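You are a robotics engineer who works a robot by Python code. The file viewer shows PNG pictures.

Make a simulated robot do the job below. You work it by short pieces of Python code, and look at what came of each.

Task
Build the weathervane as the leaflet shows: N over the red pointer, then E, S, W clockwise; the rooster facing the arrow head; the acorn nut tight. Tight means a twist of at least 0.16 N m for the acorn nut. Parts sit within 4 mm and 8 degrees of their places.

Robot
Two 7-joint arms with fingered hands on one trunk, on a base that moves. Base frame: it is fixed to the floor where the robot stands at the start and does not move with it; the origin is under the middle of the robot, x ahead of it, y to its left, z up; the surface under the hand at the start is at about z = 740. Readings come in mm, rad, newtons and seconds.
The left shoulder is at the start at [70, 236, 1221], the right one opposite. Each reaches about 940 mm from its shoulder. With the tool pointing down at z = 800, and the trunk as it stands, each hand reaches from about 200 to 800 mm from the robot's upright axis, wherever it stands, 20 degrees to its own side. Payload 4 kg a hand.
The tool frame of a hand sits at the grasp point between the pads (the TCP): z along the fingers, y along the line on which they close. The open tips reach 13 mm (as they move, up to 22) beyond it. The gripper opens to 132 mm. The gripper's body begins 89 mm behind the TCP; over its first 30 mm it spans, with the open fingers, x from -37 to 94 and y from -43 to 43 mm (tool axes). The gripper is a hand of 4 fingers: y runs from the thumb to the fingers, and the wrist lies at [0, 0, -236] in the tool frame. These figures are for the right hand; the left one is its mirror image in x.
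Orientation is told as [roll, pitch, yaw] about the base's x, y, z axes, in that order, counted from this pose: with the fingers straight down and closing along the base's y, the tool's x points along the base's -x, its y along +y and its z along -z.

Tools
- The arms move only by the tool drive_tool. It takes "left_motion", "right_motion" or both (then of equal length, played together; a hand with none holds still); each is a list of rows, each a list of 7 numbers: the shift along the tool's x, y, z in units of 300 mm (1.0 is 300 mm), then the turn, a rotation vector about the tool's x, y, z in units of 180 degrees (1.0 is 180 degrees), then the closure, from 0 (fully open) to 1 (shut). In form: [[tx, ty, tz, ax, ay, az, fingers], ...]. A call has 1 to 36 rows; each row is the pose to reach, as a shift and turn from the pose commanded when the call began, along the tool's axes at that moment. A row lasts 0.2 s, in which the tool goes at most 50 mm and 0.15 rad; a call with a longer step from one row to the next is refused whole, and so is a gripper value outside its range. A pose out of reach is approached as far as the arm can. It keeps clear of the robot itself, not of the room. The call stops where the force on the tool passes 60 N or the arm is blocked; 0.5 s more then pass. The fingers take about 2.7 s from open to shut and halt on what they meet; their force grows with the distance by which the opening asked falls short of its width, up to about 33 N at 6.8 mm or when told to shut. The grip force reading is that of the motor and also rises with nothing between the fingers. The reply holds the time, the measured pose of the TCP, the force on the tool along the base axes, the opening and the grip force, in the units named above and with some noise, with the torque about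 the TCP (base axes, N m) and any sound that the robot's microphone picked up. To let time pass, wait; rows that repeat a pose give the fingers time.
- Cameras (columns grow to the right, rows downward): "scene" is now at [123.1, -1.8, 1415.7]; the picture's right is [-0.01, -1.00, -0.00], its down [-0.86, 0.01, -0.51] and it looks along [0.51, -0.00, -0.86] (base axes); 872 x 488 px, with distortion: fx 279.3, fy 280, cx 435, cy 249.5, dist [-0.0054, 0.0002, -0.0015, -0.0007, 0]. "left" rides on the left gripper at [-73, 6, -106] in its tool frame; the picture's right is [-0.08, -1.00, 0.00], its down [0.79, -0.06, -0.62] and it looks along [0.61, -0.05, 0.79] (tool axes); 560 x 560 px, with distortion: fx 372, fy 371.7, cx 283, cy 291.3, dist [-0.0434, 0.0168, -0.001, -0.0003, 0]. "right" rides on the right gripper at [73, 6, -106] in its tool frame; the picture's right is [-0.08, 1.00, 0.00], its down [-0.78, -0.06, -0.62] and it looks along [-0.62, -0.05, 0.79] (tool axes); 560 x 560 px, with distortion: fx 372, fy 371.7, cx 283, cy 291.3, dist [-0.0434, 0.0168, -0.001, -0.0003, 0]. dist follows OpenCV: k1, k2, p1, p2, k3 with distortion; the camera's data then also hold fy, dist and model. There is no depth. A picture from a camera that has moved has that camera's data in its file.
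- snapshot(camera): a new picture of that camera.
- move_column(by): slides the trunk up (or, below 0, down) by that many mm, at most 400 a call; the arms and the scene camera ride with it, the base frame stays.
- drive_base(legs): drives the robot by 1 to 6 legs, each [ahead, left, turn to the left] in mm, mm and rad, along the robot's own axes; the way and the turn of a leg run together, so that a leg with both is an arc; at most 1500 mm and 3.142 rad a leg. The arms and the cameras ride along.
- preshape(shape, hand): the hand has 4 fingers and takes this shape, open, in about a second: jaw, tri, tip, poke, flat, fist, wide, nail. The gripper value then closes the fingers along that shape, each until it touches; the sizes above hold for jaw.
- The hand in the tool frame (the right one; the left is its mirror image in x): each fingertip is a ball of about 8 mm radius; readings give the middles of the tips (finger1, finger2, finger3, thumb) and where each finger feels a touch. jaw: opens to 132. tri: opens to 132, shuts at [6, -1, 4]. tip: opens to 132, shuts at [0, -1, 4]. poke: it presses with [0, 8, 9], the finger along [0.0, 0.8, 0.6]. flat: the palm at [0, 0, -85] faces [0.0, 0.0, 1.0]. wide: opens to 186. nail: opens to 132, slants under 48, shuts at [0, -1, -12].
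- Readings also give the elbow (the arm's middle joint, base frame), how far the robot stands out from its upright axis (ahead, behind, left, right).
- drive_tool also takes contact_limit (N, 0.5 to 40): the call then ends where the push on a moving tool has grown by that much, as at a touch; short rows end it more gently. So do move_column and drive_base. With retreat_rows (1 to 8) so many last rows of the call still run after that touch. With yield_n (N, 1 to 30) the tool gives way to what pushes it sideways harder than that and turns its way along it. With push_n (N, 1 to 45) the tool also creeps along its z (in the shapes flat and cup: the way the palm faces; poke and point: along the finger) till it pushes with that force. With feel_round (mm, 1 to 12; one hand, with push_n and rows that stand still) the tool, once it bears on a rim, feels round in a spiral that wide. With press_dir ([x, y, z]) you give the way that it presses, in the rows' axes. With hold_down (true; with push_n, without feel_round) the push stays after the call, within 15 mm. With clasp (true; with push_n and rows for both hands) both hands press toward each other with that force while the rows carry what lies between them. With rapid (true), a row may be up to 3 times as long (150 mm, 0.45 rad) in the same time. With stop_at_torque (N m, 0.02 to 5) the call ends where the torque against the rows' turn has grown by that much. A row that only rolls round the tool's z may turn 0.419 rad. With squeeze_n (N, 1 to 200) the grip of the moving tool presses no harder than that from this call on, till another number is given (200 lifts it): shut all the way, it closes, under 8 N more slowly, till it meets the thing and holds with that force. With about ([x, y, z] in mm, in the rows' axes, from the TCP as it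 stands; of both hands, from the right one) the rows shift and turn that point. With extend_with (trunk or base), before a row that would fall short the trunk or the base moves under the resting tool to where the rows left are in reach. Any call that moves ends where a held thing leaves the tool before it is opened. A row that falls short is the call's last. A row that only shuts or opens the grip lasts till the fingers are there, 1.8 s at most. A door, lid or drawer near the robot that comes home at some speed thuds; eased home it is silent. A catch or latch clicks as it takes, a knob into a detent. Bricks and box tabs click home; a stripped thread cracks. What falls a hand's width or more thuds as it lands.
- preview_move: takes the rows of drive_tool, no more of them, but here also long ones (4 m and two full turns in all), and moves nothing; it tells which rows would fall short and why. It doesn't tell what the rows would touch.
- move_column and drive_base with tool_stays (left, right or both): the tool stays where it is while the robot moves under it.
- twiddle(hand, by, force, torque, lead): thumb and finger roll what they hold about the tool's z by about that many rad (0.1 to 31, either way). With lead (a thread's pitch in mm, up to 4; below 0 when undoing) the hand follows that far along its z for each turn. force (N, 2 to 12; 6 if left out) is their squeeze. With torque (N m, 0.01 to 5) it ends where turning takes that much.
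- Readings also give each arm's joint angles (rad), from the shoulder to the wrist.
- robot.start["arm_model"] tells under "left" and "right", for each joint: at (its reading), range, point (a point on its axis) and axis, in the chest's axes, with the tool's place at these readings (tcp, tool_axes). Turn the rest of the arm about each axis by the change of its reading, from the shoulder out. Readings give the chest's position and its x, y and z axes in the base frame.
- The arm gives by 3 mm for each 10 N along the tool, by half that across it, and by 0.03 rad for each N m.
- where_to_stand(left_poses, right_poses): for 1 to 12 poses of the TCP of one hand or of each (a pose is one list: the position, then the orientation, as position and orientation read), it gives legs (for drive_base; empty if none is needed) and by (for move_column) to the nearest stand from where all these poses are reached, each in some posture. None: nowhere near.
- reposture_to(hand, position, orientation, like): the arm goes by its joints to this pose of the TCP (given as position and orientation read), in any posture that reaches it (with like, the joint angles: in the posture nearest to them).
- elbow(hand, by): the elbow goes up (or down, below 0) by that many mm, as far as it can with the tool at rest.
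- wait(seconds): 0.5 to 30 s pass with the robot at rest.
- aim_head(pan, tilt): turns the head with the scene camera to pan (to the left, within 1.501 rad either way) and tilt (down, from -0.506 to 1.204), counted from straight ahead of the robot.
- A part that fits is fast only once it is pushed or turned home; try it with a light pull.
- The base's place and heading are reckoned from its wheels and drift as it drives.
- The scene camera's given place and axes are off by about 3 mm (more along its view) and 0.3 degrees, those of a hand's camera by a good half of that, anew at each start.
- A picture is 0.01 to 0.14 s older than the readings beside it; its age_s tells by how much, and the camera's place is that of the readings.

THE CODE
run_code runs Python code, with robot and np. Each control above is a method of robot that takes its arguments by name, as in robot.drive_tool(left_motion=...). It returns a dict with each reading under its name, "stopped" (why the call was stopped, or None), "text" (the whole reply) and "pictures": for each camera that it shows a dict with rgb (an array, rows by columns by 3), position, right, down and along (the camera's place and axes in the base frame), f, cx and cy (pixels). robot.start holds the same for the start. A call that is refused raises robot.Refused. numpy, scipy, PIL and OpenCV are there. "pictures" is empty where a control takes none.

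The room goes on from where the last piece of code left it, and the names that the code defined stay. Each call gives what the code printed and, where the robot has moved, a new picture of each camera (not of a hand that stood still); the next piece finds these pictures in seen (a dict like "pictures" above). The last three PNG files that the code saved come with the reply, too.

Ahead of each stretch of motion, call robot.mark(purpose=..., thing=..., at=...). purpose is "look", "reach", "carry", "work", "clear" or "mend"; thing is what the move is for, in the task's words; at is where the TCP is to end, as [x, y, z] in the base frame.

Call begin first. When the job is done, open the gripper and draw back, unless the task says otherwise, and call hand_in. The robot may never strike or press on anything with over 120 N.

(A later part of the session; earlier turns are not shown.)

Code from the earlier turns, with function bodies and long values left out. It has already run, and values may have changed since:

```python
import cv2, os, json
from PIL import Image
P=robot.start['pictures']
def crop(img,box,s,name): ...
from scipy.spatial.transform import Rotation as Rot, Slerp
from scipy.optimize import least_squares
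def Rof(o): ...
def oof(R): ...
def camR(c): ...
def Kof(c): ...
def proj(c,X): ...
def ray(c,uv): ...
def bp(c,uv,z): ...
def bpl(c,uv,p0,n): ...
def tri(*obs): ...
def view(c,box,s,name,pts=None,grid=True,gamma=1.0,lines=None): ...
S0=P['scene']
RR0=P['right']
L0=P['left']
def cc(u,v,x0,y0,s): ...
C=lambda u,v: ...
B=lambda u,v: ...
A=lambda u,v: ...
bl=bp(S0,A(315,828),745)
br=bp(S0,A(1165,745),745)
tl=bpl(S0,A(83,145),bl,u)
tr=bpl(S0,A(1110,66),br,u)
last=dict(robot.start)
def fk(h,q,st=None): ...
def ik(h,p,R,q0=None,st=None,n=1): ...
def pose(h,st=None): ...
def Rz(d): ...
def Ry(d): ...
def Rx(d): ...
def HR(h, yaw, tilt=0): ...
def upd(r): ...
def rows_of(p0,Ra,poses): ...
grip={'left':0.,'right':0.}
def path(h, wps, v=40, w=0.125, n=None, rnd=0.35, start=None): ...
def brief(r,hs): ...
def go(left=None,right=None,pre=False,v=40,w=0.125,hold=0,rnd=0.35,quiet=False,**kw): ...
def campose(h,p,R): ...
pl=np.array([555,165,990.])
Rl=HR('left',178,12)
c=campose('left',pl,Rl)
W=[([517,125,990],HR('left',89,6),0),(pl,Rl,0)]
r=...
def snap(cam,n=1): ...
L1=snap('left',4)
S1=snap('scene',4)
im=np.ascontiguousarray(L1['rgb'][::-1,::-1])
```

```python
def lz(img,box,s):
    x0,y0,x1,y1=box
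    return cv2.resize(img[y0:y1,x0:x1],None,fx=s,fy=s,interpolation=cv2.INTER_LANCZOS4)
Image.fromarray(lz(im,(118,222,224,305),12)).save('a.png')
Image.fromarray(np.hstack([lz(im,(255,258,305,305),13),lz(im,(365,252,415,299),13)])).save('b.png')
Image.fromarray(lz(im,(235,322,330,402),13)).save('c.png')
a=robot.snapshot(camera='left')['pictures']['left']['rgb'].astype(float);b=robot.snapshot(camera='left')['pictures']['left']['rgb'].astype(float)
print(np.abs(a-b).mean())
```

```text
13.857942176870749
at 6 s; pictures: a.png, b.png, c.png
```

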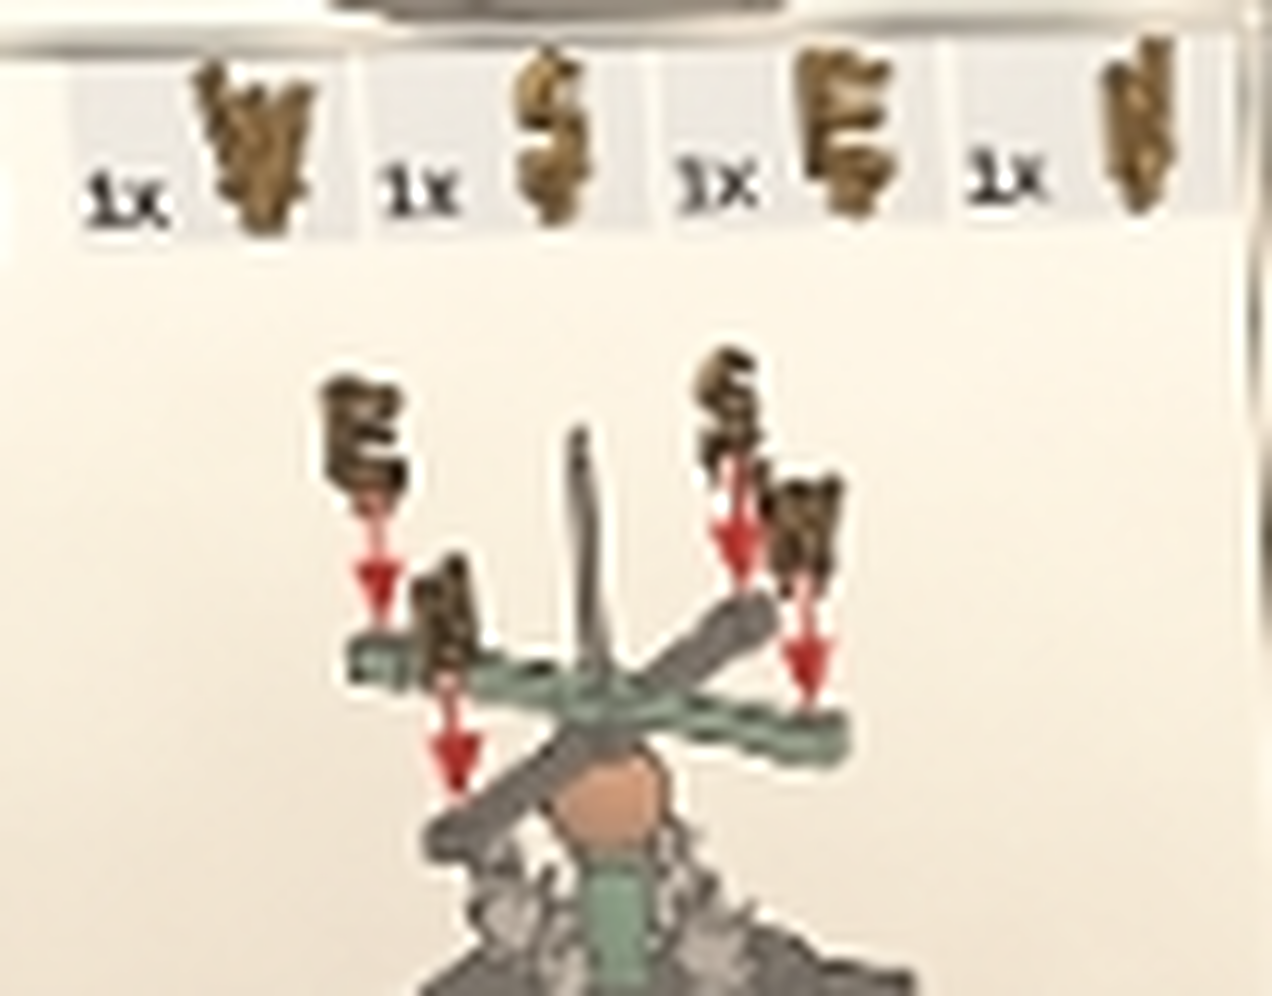

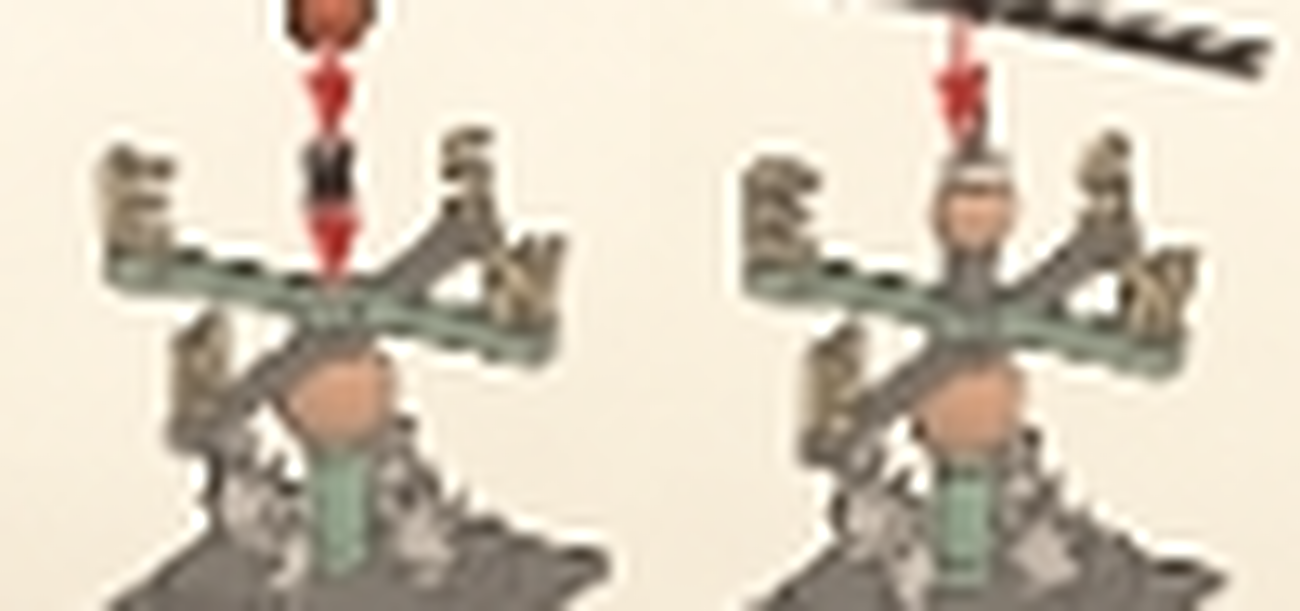

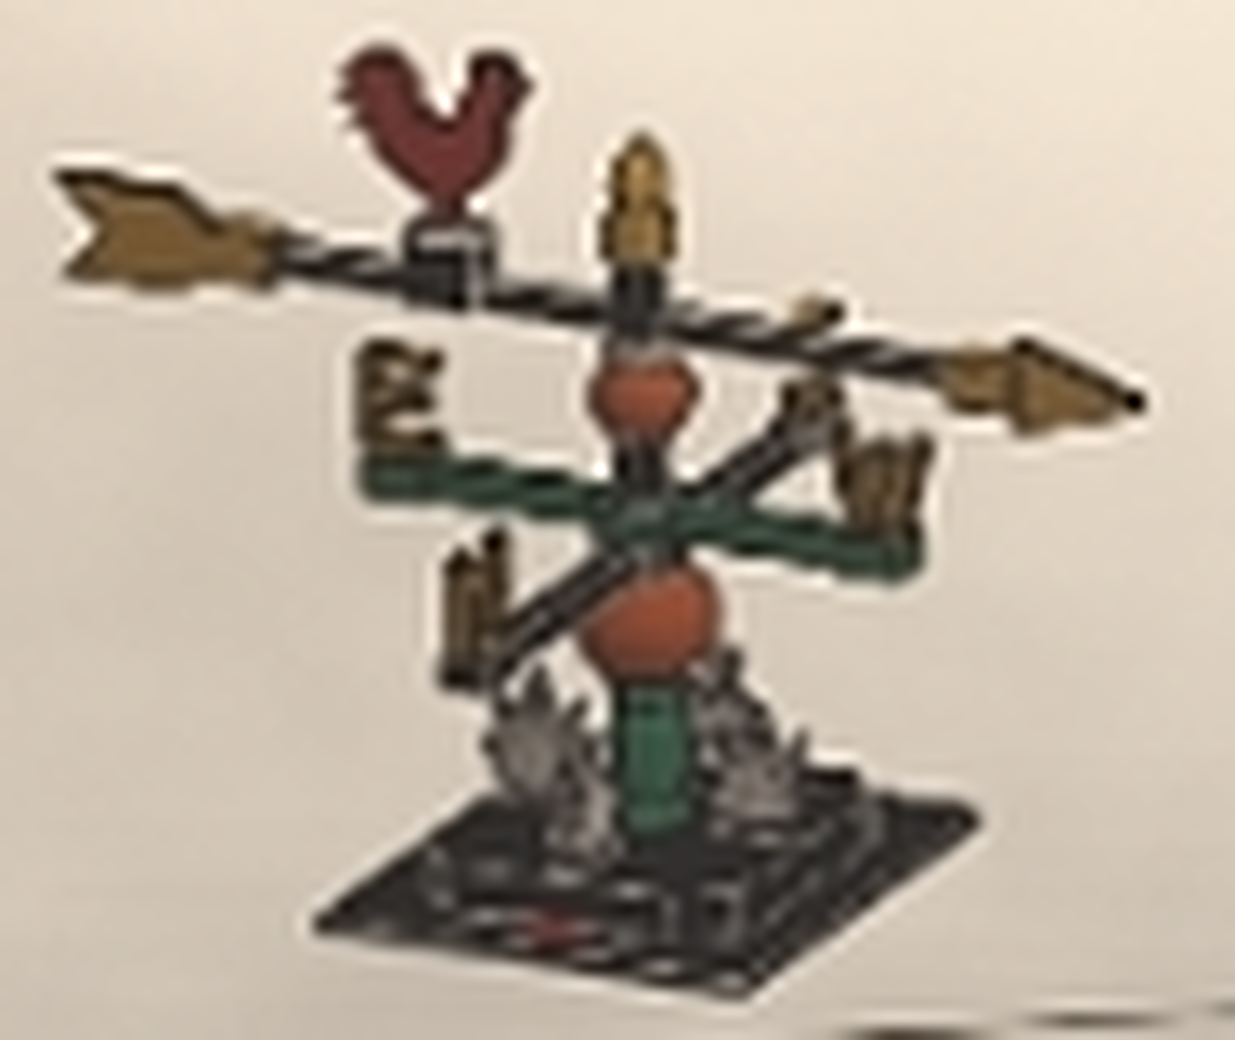

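```python
robot.mark(purpose='reach',thing='leaf',at=[410,120,805])
r=upd(robot.preshape(shape='tri',hand='left'))
print(r['text'])
```

```text
clock: 7.3
left_position: [554.0, 165.8, 990.9]
left_orientation: [0.004, 0.209, 3.104]
left_contact_force: [-0.3, -0.5, 0.5]
left_torque: [0.02, -0.02, 0.01]
left_width: 131.8
left_grip_force: 0.0
left_shape: tri
left_fingertips: [[-22.4, 74.2, 5.0], [0.2, 73.9, 5.2], [22.9, 99.3, -8.3], [-0.1, -76.1, 2.9]]
left_joint angles: [2.065, 0.609, -1.986, 1.915, -1.248, 0.14, 1.243]
left_elbow: [342.6, 410.0, 1352.6]
right_position: [536.2, -314.2, 1004.4]
right_orientation: [0.003, 0.0, 0.001]
right_contact_force: [-0.2, -0.1, 0.7]
right_torque: [0.01, 0.04, 0.03]
right_width: 131.8
right_grip_force: 0.0
right_shape: jaw
right_fingertips: [[22.8, 74.0, 5.0], [0.7, 73.7, 5.1], [-23.1, 73.8, 4.1], [0.4, -75.6, 4.3]]
right_joint angles: [2.096, 0.838, -2.028, 1.728, -1.463, 0.33, 0.829]
right_elbow: [298.6, -474.2, 1335.8]
trunk travel left (down, up): [-700.0, 240.0]
robot x, y, heading: [2.6, 2.3, -0.002]
stands out: [592.0, 288.0, 486.0, 557.0]
chest position: [3.5, -0.4, 1219.8]
chest axes: [[1.0, 0.0, -0.0037], [0.0, 1.0, 0.0005], [0.0037, -0.0005, 1.0]]
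head pan, tilt: [-0.01, 1.03]
at 7 s; pictures: scene
```

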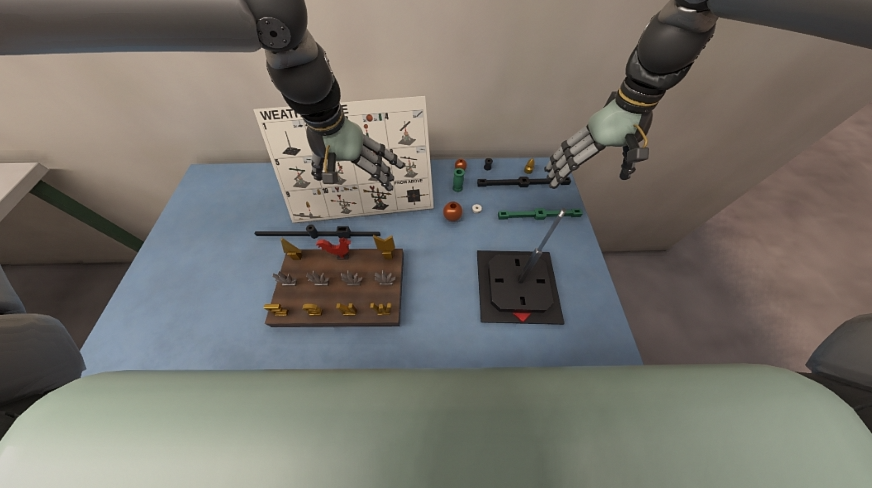

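```python
print('leaf4 tip',tri((S0,B(998,392)),(L0,(228,233))))
print('leaf3 tip',tri((S0,B(754,392)),(L0,(124.7,225.5))))
print('W top mid',tri((S0,B(986,636)),(L0,(231.3,293))))
print('tail tips',tri((S0,B(936,146)),(L0,(182.7,147.5))),tri((S0,B(1063,146)),(L0,(257.5,152.5))))
WL=[([470,140,950],HR('left',130,14),0.4),([409,119,872],HR('left',90,15),0.7)]
WR=[([420,-530,940],HR('right',80,20),0)]
r=go(left=WL,right=WR,pre=True)
if 'fall short' not in r['text']:
    robot.mark(purpose='reach',thing='leaf',at=[409,119,872])
    r=go(left=WL,right=WR); print(r['left_fingertips'])
```

```text
leaf4 tip (array([410.69, 119.36, 840.2 ]), [1.0, 3.0])
leaf3 tip (array([411.31, 197.44, 840.64]), [0.2, 0.6])
W top mid (array([335.44, 120.2 , 817.85]), [0.9, 2.3])
tail tips (array([483.22, 139.51, 876.9 ]), [0.7, 3.0]) (array([483.25,  98.1 , 875.67]), [0.9, 3.6])
14 rows: right hand would fall short: row 14 (row 14: joint 3, 5 at its end (1 is at the shoulder); short by 10.0 mm and 0.052 rad; another posture of the arm reaches the last pose; with extend_with the robot looks for a place from which the rows are in reach)
left fingertips at the last pose, as now bent (base frame): [[334.0, 140.0, 860.0], [334.0, 117.0, 866.0], [309.0, 99.0, 886.0], [484.0, 118.0, 868.0]]
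right fingertips at the last pose, as now bent (base frame): [[342.0, -536.0, 929.0], [346.0, -514.0, 937.0], [350.0, -493.0, 945.0], [493.0, -541.0, 938.0]]
at 7 s; pictures: scene
```

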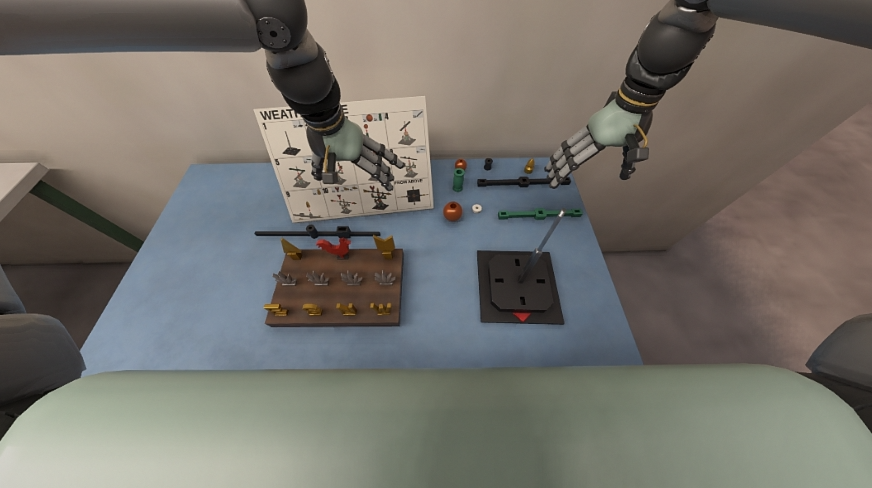

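```python
WL=[([470,140,955],HR('left',130,14),0.45),([410,119,885],HR('left',90,15),0.7)]
WR=[([450,-540,900],HR('right',80,15),0)]
r=go(left=WL,right=WR,pre=True)
if 'fall short' not in r['text']:
    robot.mark(purpose='reach',thing='leaf',at=[410,119,885])
    r=go(left=WL,right=WR); print(r['left_fingertips'])
```

```text
14 rows: every row is in reach
left fingertips at the last pose, as now bent (base frame): [[335.0, 140.0, 873.0], [335.0, 117.0, 879.0], [310.0, 99.0, 899.0], [485.0, 118.0, 881.0]]
right fingertips at the last pose, as now bent (base frame): [[372.0, -547.0, 891.0], [376.0, -525.0, 897.0], [380.0, -503.0, 903.0], [523.0, -551.0, 898.0]]
left p [409.1 118.6 884.1] o [-0.11 14.73 90.53] F [-0.6, 0.6, -0.7] T [0.0, 0.03, 0.0] w 40.1 g 0.2 q [ 1.92  0.74 -2.12  2.24 -0.92  0.04 -0.13]
right p [ 447.5 -538.9  899.8] o [ -0.17 -14.78  80.1 ] F [-0.9, 1.4, 0.7] T [0.0, -0.04, -0.03] w 131.8 g 0.1 q [ 2.14  1.4  -2.29  1.5  -1.35  0.35 -1.31]
  | left joints allow a turn about the tool's z of: [2.967, -3.142]
  | right joints allow a turn about the tool's z of: [4.363, -1.745]
[[-23.4, 26.8, 5.1], [0.0, 27.0, 4.3], [23.6, 101.9, -12.0], [-0.4, -29.3, 3.3]]
at 11 s; pictures: scene, right, left
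```

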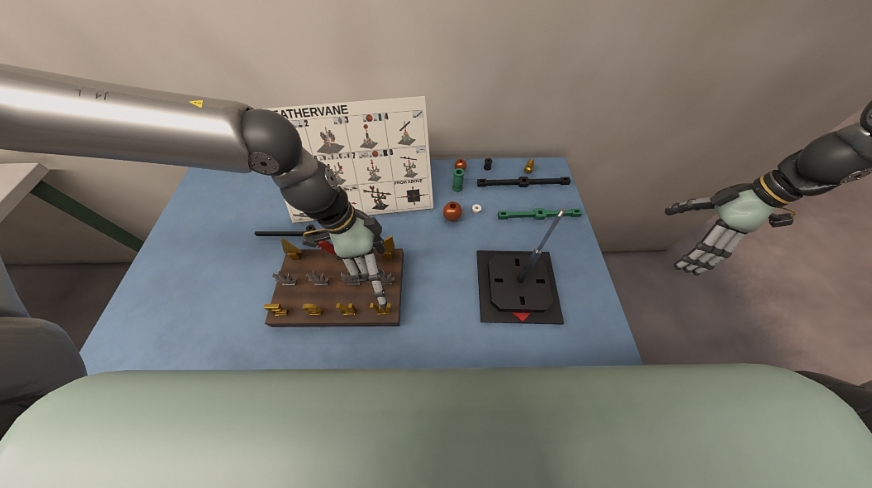

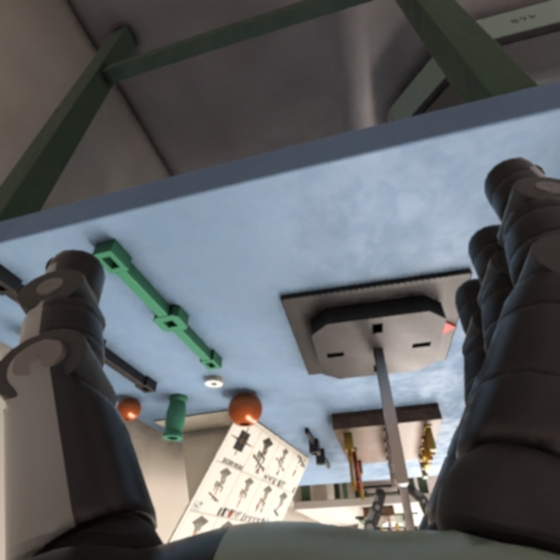

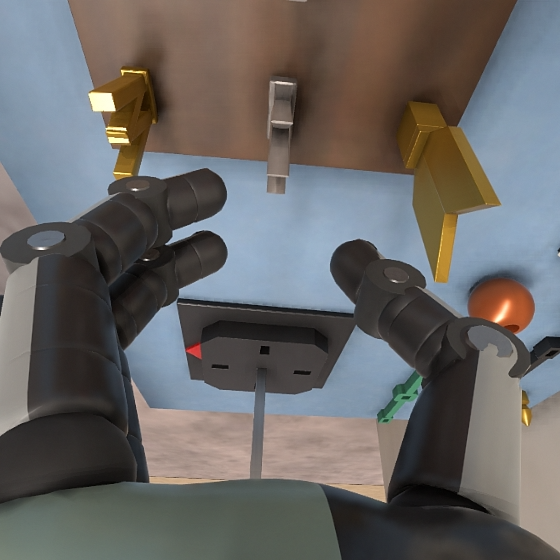

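```python
L2=snap('left',4);R2=snap('right',4);S2=snap('scene',6)
def rect(c,o,eu,ev,ur,vr,s=8,name=None,st=10,gamma=1.0,pts=None):
    o,eu,ev=[np.array(a,float) for a in(o,eu,ev)]
    us=np.arange(ur[0],ur[1],1/s); vs=np.arange(vr[1],vr[0],-1/s)
    U,V=np.meshgrid(us,vs); X=o+U[...,None]*eu+V[...,None]*ev
    uv=proj(c,X.reshape(-1,3)).reshape(U.shape+(2,)).astype(np.float32)
    a=cv2.remap(c['rgb'],uv[...,0],uv[...,1],cv2.INTER_CUBIC)
    if gamma!=1: a=(255*(a/255.)**gamma).astype(np.uint8)
    a=a.copy()
    T=lambda u,v:(int(round((u-ur[0])*s)),int(round((vr[1]-v)*s)))
    for u in range(int(np.ceil(ur[0]/st))*st,int(ur[1])+1,st):
        cv2.putText(a,str(u),(T(u,0)[0]-12,12),0,0.38,(255,255,0),1)
        for v in range(int(np.ceil(vr[0]/st))*st,int(vr[1])+1,st): cv2.circle(a,T(u,v),1,(255,255,0),-1)
    for v in range(int(np.ceil(vr[0]/st))*st,int(vr[1])+1,st): cv2.putText(a,str(v),(2,T(0,v)[1]+4),0,0.38,(255,255,0),1)
    if pts is not None:
        for u,v in pts: cv2.drawMarker(a,T(u,v),(255,0,255),cv2.MARKER_CROSS,11,1)
    if name: Image.fromarray(a).save(name)
    return a
def save(name,*ims,vert=False):
    if vert:
        W=max(i.shape[1] for i in ims); ims=[np.pad(i,((0,4),(0,W-i.shape[1]),(0,0))) for i in ims]; Image.fromarray(np.vstack(ims)).save(name)
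    else:
        H=max(i.shape[0] for i in ims); ims=[np.pad(i,((0,H-i.shape[0]),(0,4),(0,0))) for i in ims]; Image.fromarray(np.hstack(ims)).save(name)
save('a.png',view(L2,(250,60,315,205),6,None),view(L2,(80,55,170,190),6,None),view(L2,(390,90,460,180),6,None))
view(L2,(170,285,365,410),7,'b.png',gamma=0.6)
view(R2,(270,255,480,400),6,'c.png',gamma=0.6)
```

```text
at 11 s; pictures: a.png, b.png, c.png
```

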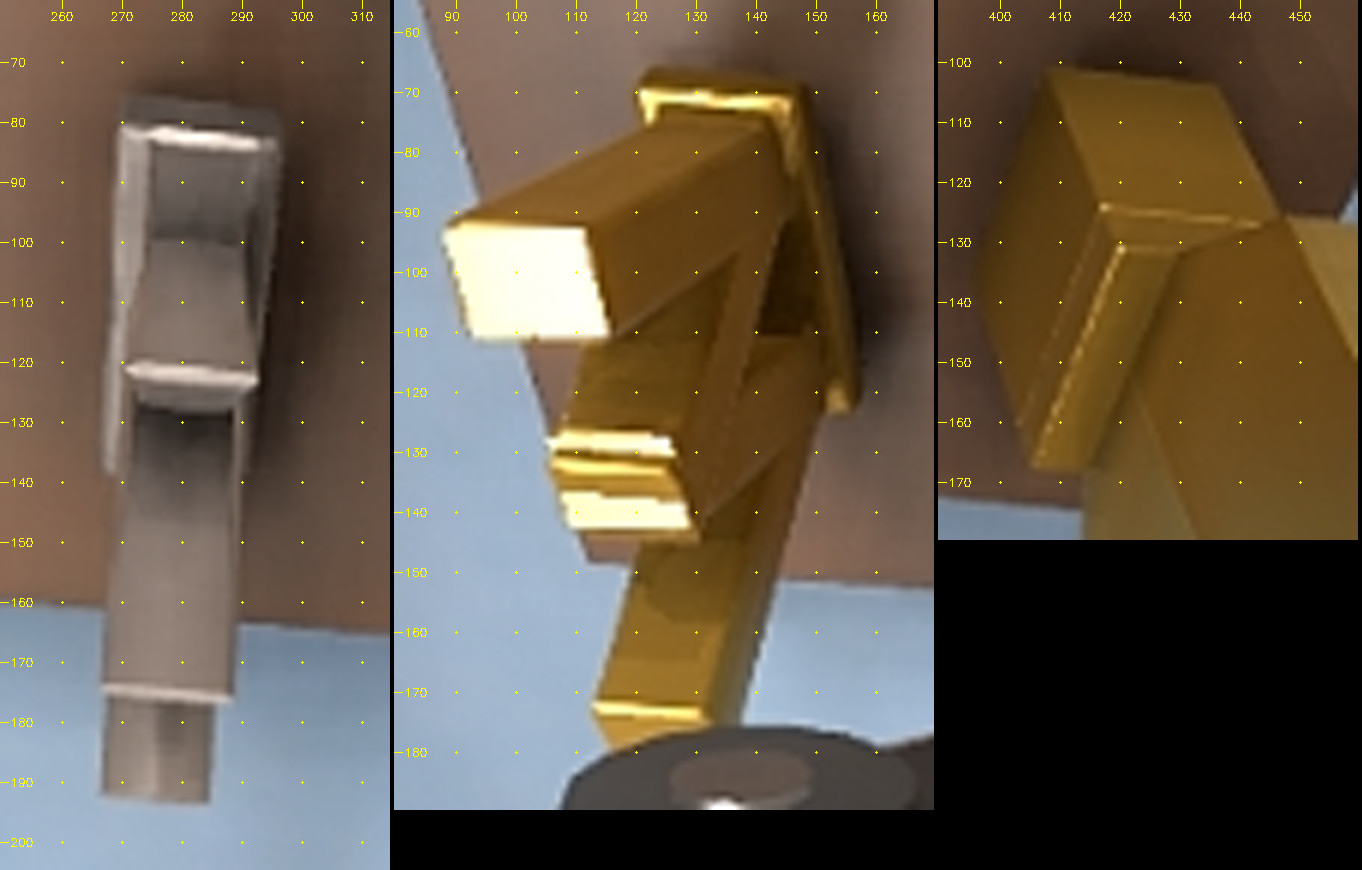

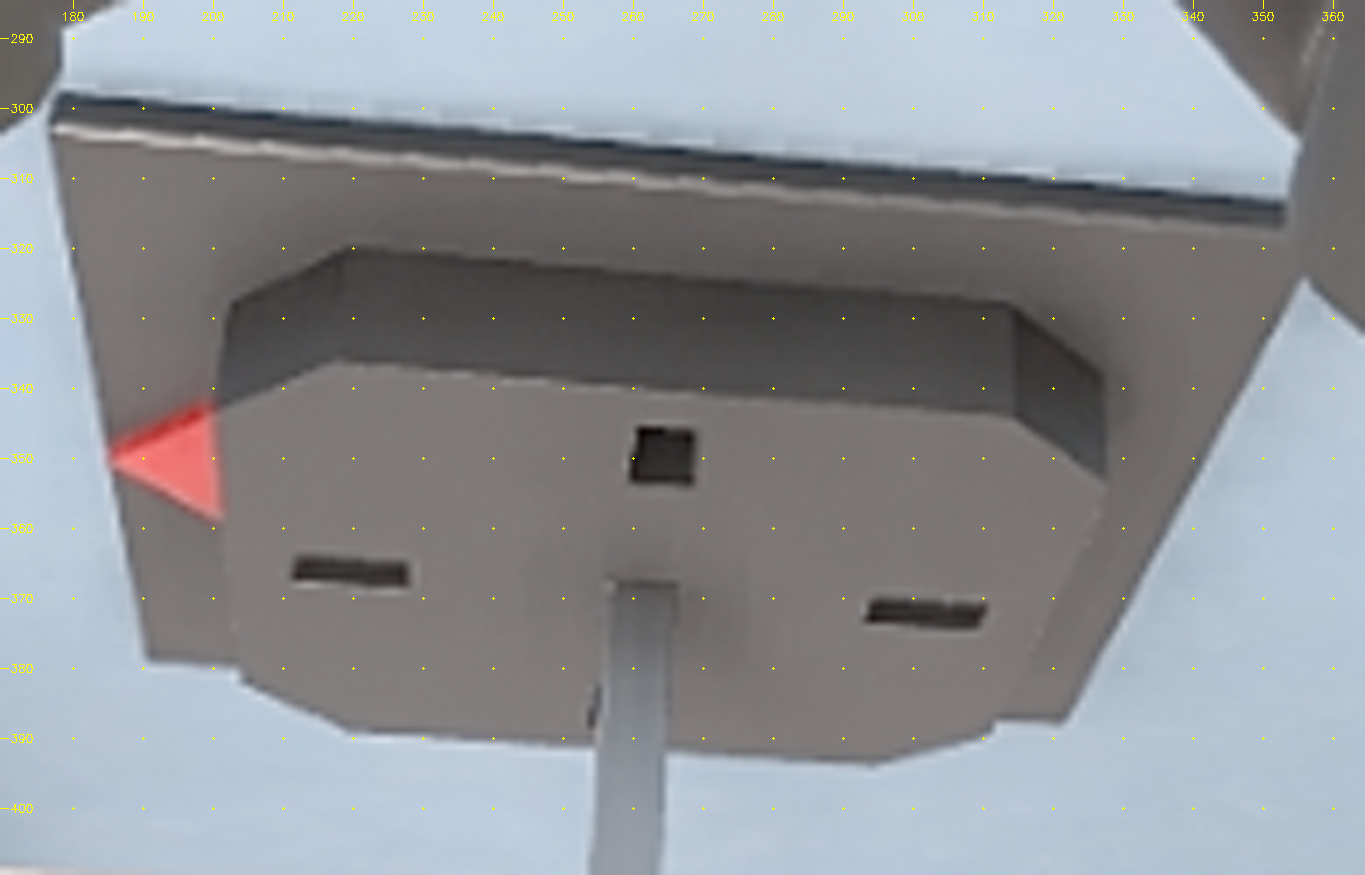

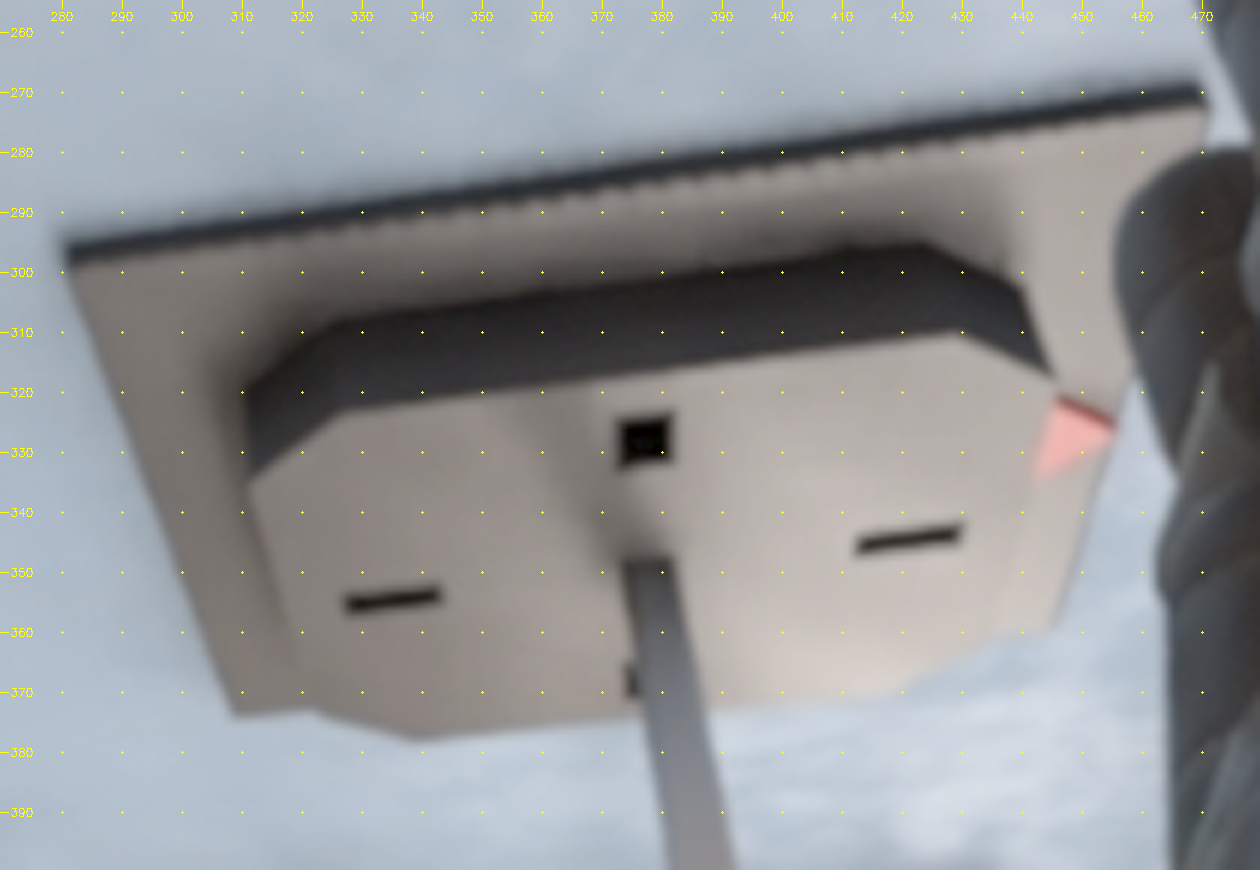

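```python
save('a.png',view(L0,(430,80,560,300),4,None,gamma=0.6),view(L0,(195,180,290,310),7,None))
save('b.png',view(RR0,(265,0,540,80),5,None,gamma=0.6),view(R2,(85,225,270,450),3,None,gamma=0.8),vert=True)
save('c.png',view(S2,(470,200,590,330),7,None,gamma=0.6),view(L2,(370,260,560,440),3,None,gamma=0.8))
```

```text
at 11 s; pictures: a.png, b.png, c.png
```

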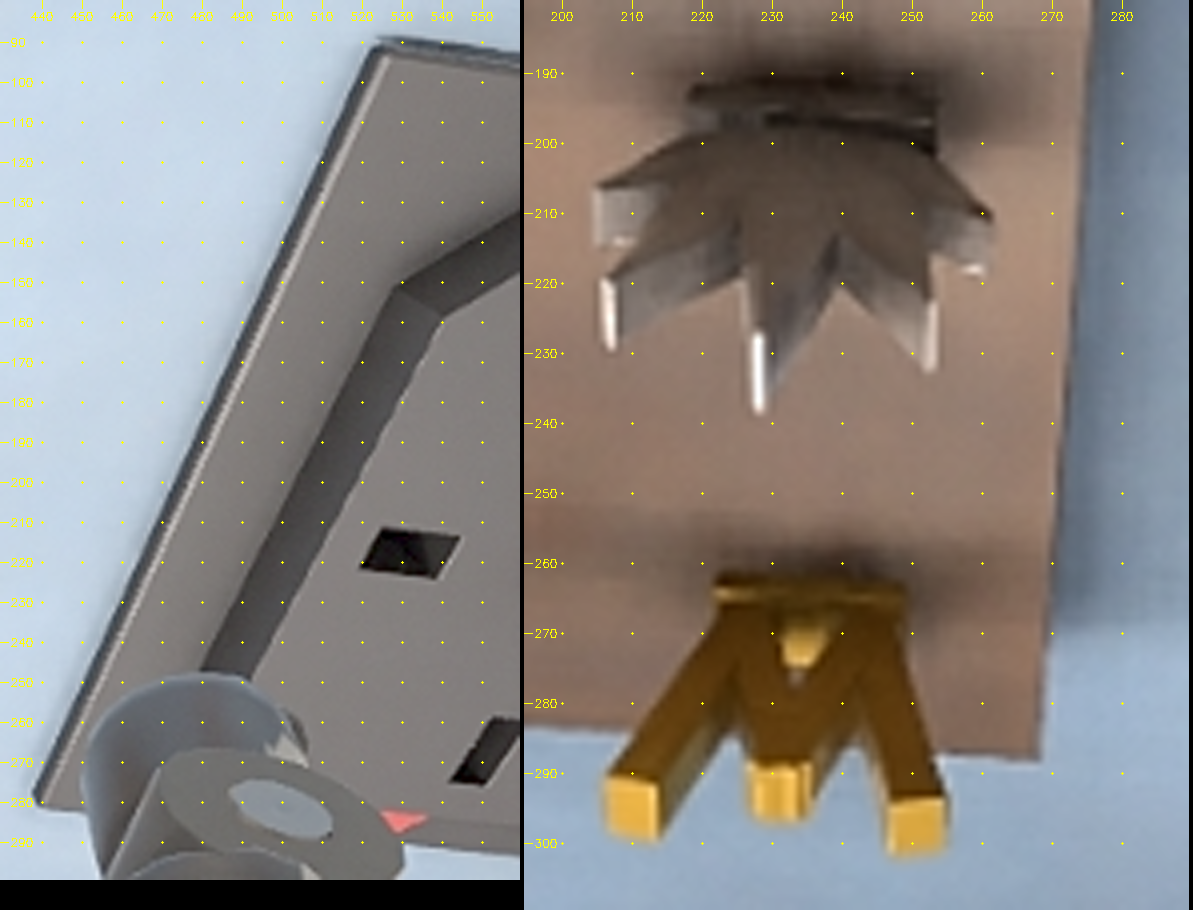

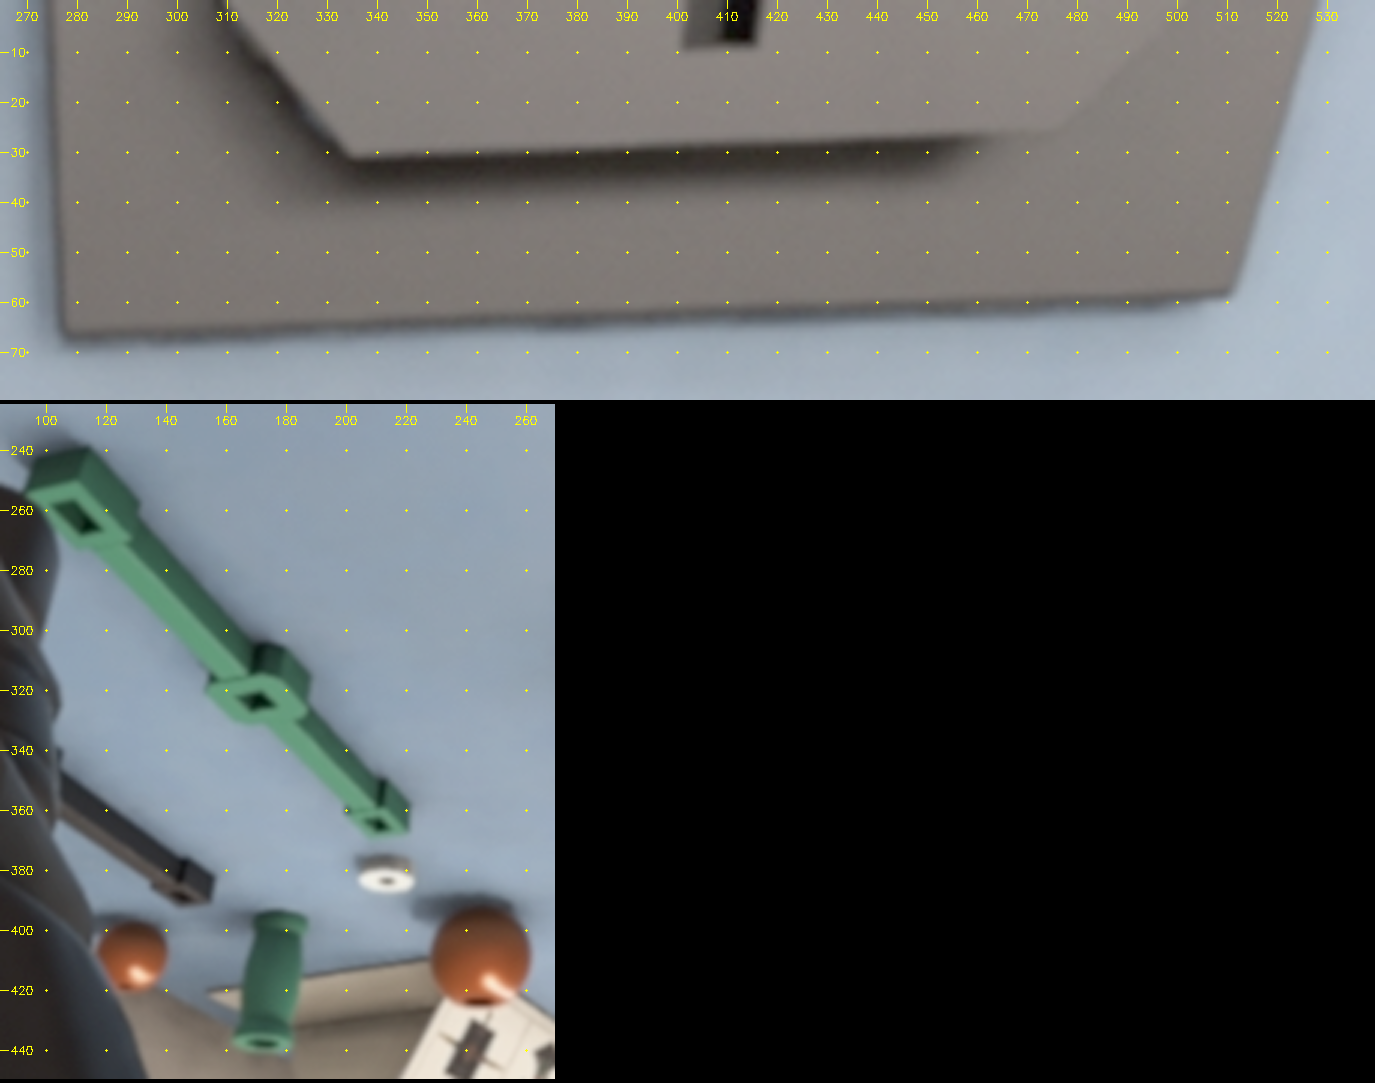

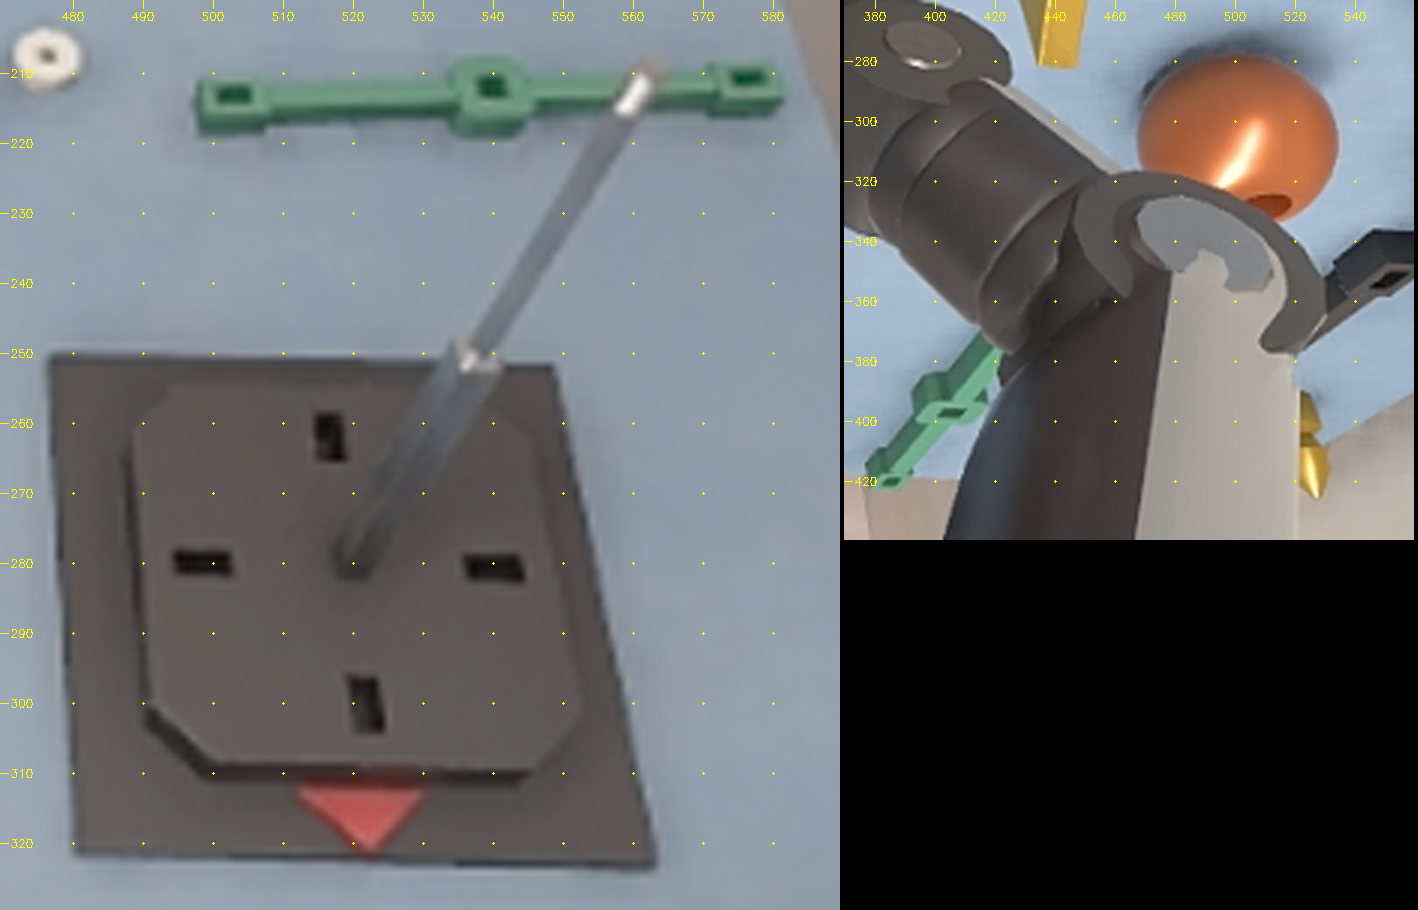

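```python
PIC={'S0':('scene',S0),'S2':('scene',S2),'L0':('left',L0),'L1':('left',L1),'L2':('left',L2),'R0':('right',RR0),'R2':('right',R2)}
OBS={}
def ob(n,**k): OBS.setdefault(n,{}).update(k)
ob('slotL',L2=(264.2,349.6),L0=(531.8,217.6),S2=(498.5,280.0))
ob('slotN',L2=(219.6,366.1),R2=(421.2,344.6),S2=(521.8,300.2))
ob('slotF',L2=(301.7,372.2),R2=(335.1,354.9),S2=(516.7,262.0))
ob('slotR',R2=(377.3,328.0),S2=(540.1,280.7))
ob('ptr',L2=(185.3,349.8),R2=(455.5,326.2),S2=(522.4,321.5),L0=(529.5,288))
ob('pNL',L2=(177,303),R2=(445.5,359),S2=(480.5,321.5),L0=(440.5,281.5))
ob('pFR',L2=(321.5,387.8),R2=(281,299.5),R0=(277.5,67.5),S2=(548.7,251.8))
ob('pNR',L2=(190.3,378.6),R2=(470.7,272.7),S2=(563.3,323))
ob('pFL',R2=(308.5,374.2),R0=(511.5,59),L0=(525,92),S2=(476.7,250.3))
ob('oLn',L2=(218,336),R2=(418.5,370.3))
ob('oLf',L2=(314.7,344),R2=(339.3,378.2),L0=(540,158.5))
ob('oRn',L2=(219.5,389),R2=(429.3,310.3))
ob('oRf',L2=(294.3,394),R2=(326.8,323.3))
ob('oFr',R2=(311.3,335.3),R0=(334.7,31))
ob('oFl',L2=(327.5,354),R0=(477,25.5))
ob('washer',R0=(461,218.5),R2=(213.5,383.5),S2=(476.4,207.5))
ob('gHub',R0=(288.3,211.2),R2=(170.5,323.5),S2=(539.8,212),L2=(406,397))
ob('gL',R0=(395.2,201.7),R2=(211,364.5),S2=(503,213))
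ob('gR',R0=(184.6,221),R2=(109.5,262),S2=(576.3,210.7),L2=(385.5,420))
ob('bL',R0=(424.8,297.6),R2=(145,387.5),L2=(551,352.5))
ob('nutTip',R0=(297.5,360),L2=(527.5,425.5),S0=C(612,83))
ob('leaf4tip',L0=(228.1,232.7),L2=(277.5,175.2),S0=B(998,392))
ob('Wtop1',L0=(210.2,295),L2=(101.8,101.8),S0=B(923,632))
ob('Wtop3',L0=(250.6,297.6),L2=(124.5,177.5),S0=B(1043,632))
ob('rackNR',L0=(268.4,288),L2=(112,148.3),S0=B(1112,760))
ob('rackFR',L0=(283,80),S0=B(1138,238))
COR={k:np.zeros(6) for k in('scene','left','right')}
def fixc(c,x):
    R=camR(c); d=dict(c); Rn=R@Rot.from_rotvec(x[3:6]).as_matrix()
    d['position']=c['position']+R@x[:3]; d['right'],d['down'],d['along']=Rn.T; return d
def cal(c,cam): return fixc(c,COR[cam])
PT={}
def bundle(verbose=True):
    names=[n for n in OBS if len(OBS[n])>=2]; cams=['scene','left','right']; pics=list(PIC)
    X0=[tri(*[(cal(PIC[k][1],PIC[k][0]),np.array(uv)) for k,uv in OBS[n].items()])[0] for n in names]
    x0=np.r_[np.concatenate([COR[k] for k in cams]),np.zeros(6*len(pics)),np.ravel(X0)]
    sg={'scene':np.r_[2.5,2.5,4,.005,.005,.005],'left':np.r_[1.5,1.5,2.2,.003,.003,.003],'right':np.r_[1.5,1.5,2.2,.003,.003,.003]}
    sp=np.r_[.25,.25,.25,.001,.001,.001]; npic=len(pics)
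    idx={k:[(i,OBS[n][k]) for i,n in enumerate(names) if k in OBS[n]] for k in pics}
    def f(x,det=False):
        X=x[18+6*npic:].reshape(-1,3); res=[];D=[]
        for j,k in enumerate(pics):
            cam,c=PIC[k]; i=cams.index(cam); e=x[18+6*j:24+6*j]
            if idx[k]:
                cc_=fixc(c,x[6*i:6*i+6]+e); ii=[a for a,b in idx[k]]
                d=proj(cc_,X[ii])-np.array([b for a,b in idx[k]]); res.append(d.ravel()/0.5)
                D+=[(names[a],k,np.round(dd,1)) for a,dd in zip(ii,d) if np.linalg.norm(dd)>1.0]
            res.append(e/sp)
        for i,k in enumerate(cams): res.append(x[6*i:6*i+6]/sg[k])
        return D if det else np.concatenate(res)
    r=least_squares(f,x0,loss='soft_l1',f_scale=2,x_scale='jac')
    for i,k in enumerate(cams): COR[k]=r.x[6*i:6*i+6]
    for n,X in zip(names,r.x[18+6*npic:].reshape(-1,3)): PT[n]=X
    if verbose:
        cov=np.linalg.inv(r.jac.T@r.jac); sd=np.sqrt(np.diag(cov))
        for i,k in enumerate(cams): print(k,COR[k][:3],np.degrees(COR[k][3:]),'sd',sd[6*i:6*i+3],np.degrees(sd[6*i+3:6*i+6]))
        print('cost',r.cost,len(r.fun)-len(r.x),f(r.x,True))
bundle()
for n in PT: print(n,PT[n])
L0c=cal(L0,'left');L2c=cal(L2,'left');S2c=cal(S2,'scene');S0c=cal(S0,'scene')
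xl=PT['leaf4tip'][0]
save('a.png',rect(L0c,[xl+4,0,0],[0,-1,0],[0,0,1],(-160,-80),(760,850),8),rect(S0c,[xl-4,0,0],[0,-1,0],[0,0,1],(-160,-80),(760,850),8))
```

```text
scene [-1.58  1.3   1.88] [-0.25 -0.1   0.13] sd [2.03 1.99 2.23] [0.16 0.16 0.14]
left [ 1.99  0.57 -4.04] [ 0.02  0.01 -0.11] sd [0.64 1.12 1.26] [0.1  0.09 0.1 ]
right [ 0.   -0.38  1.84] [ 0.04  0.   -0.18] sd [0.85 1.11 1.27] [0.11 0.11 0.11]
cost 48.118907443996534 76 [('leaf4tip', 'S0', array([-0.2,  1.1])), ('ptr', 'S2', array([ 0.7, -0.8])), ('ptr', 'L0', array([-5.5,  1.2])), ('ptr', 'L2', array([1.1, 0.8]))]
slotL [ 410.46 -160.83  769.14]
slotN [ 357.02 -211.17  769.16]
slotF [ 460.74 -214.9   769.44]
slotR [ 406.98 -265.59  769.5 ]
ptr [ 312.48 -211.75  750.21]
pNL [ 313.57 -111.13  746.47]
pFR [ 504.22 -315.56  746.5 ]
pNR [ 306.77 -308.4   746.24]
pFL [ 511.55 -117.06  745.69]
oLn [ 358.35 -136.78  768.98]
oLf [ 465.33 -140.83  768.77]
oRn [ 352.48 -286.01  769.13]
oRf [ 459.56 -289.79  768.89]
oFr [ 480.7  -269.63  769.18]
oFl [ 484.38 -162.15  769.29]
washer [ 659.55 -129.86  748.28]
gHub [ 634.69 -315.02  754.87]
gL [ 631.46 -205.35  755.26]
gR [ 637.86 -425.55  754.9 ]
bL [ 762.82 -154.82  754.15]
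nutTip [ 822.3  -316.2   791.57]
leaf4tip [407.11 120.94 833.75]
Wtop1 [332.43 140.12 820.21]
Wtop3 [332.45 102.62 820.  ]
rackNR [306.88  85.76 770.77]
rackFR [506.31  85.95 769.83]
at 11 s; pictures: a.png
```

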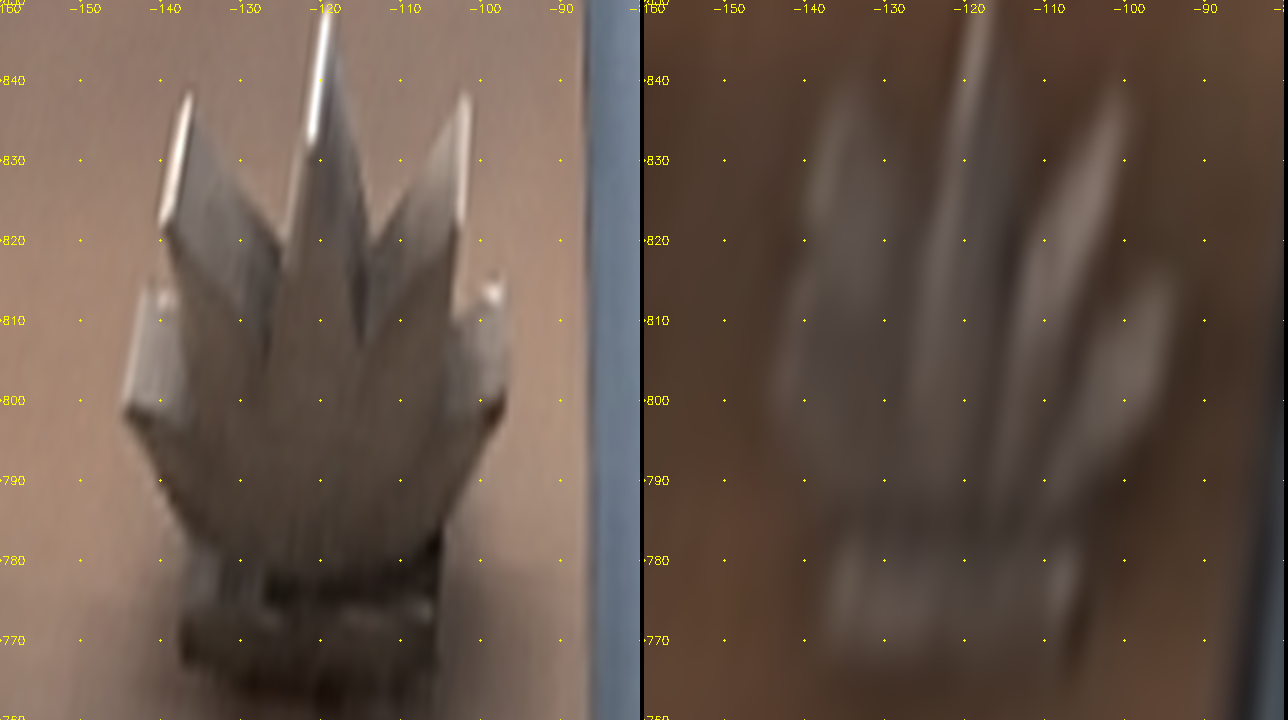

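```python
del OBS['ptr']['L0']
ob('tailTip1',L0=(182.7,147.5),L2=(493,206),S0=B(936,146))
ob('tailTip2',L0=(257.5,152.5),L2=(442,281),S0=B(1063,146))
ob('tailNotch',L0=(224.7,141),L2=(449.5,214))
bundle()
for n in('tailTip1','tailTip2','tailNotch','leaf4tip','slotL','slotF','slotN','slotR'): print(n,PT[n])
L0c=cal(L0,'left');L2c=cal(L2,'left');S2c=cal(S2,'scene');S0c=cal(S0,'scene')
p,R=pose('left'); print('open thumb',p+R@np.array([0,-76,3]))
for uv in[(269.7,80.7),(296.5,82.8),(266.8,138.5),(290.5,139.5)]: print(bp(L2c,uv,774))
for uv in[(270.3,75.3),(295.5,77.3)]: print(bp(L2c,uv,770))
for uv in[(218.3,192.3),(253.5,194)]: print(bp(L0c,uv,774))
save('a.png',rect(L2c,[0,0,769.2],[0,-1,0],[1,0,0],(140,290),(340,480),7,gamma=0.6))
```

```text
scene [-2.08  2.53  2.28] [-0.17 -0.08  0.12] sd [2.   2.02 2.19] [0.17 0.16 0.13]
left [ 1.69  0.62 -4.28] [ 0.03  0.06 -0.13] sd [0.48 1.1  1.22] [0.1  0.09 0.1 ]
right [ 0.08 -0.27  1.66] [ 0.03 -0.   -0.12] sd [0.85 1.1  1.26] [0.11 0.11 0.1 ]
cost 21.35965779073415 81 []
tailTip1 [481.87 142.12 869.71]
tailTip2 [482.18  99.07 869.04]
tailNotch [481.19 120.45 849.29]
leaf4tip [406.94 120.92 833.58]
slotL [ 410.61 -161.29  768.82]
slotF [ 460.75 -214.45  769.58]
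slotN [ 357.01 -210.57  769.35]
slotR [ 406.95 -265.08  769.63]
open thumb [485.11 118.58 881.35]
[400.06 134.79 774.  ]
[413.75 135.06 774.  ]
[400.24 102.73 774.  ]
[413.87 103.43 774.  ]
[400.14 135.77 770.  ]
[413.13 136.02 770.  ]
[413.5  136.79 774.  ]
[414.31 105.36 774.  ]
at 11 s; pictures: a.png
```

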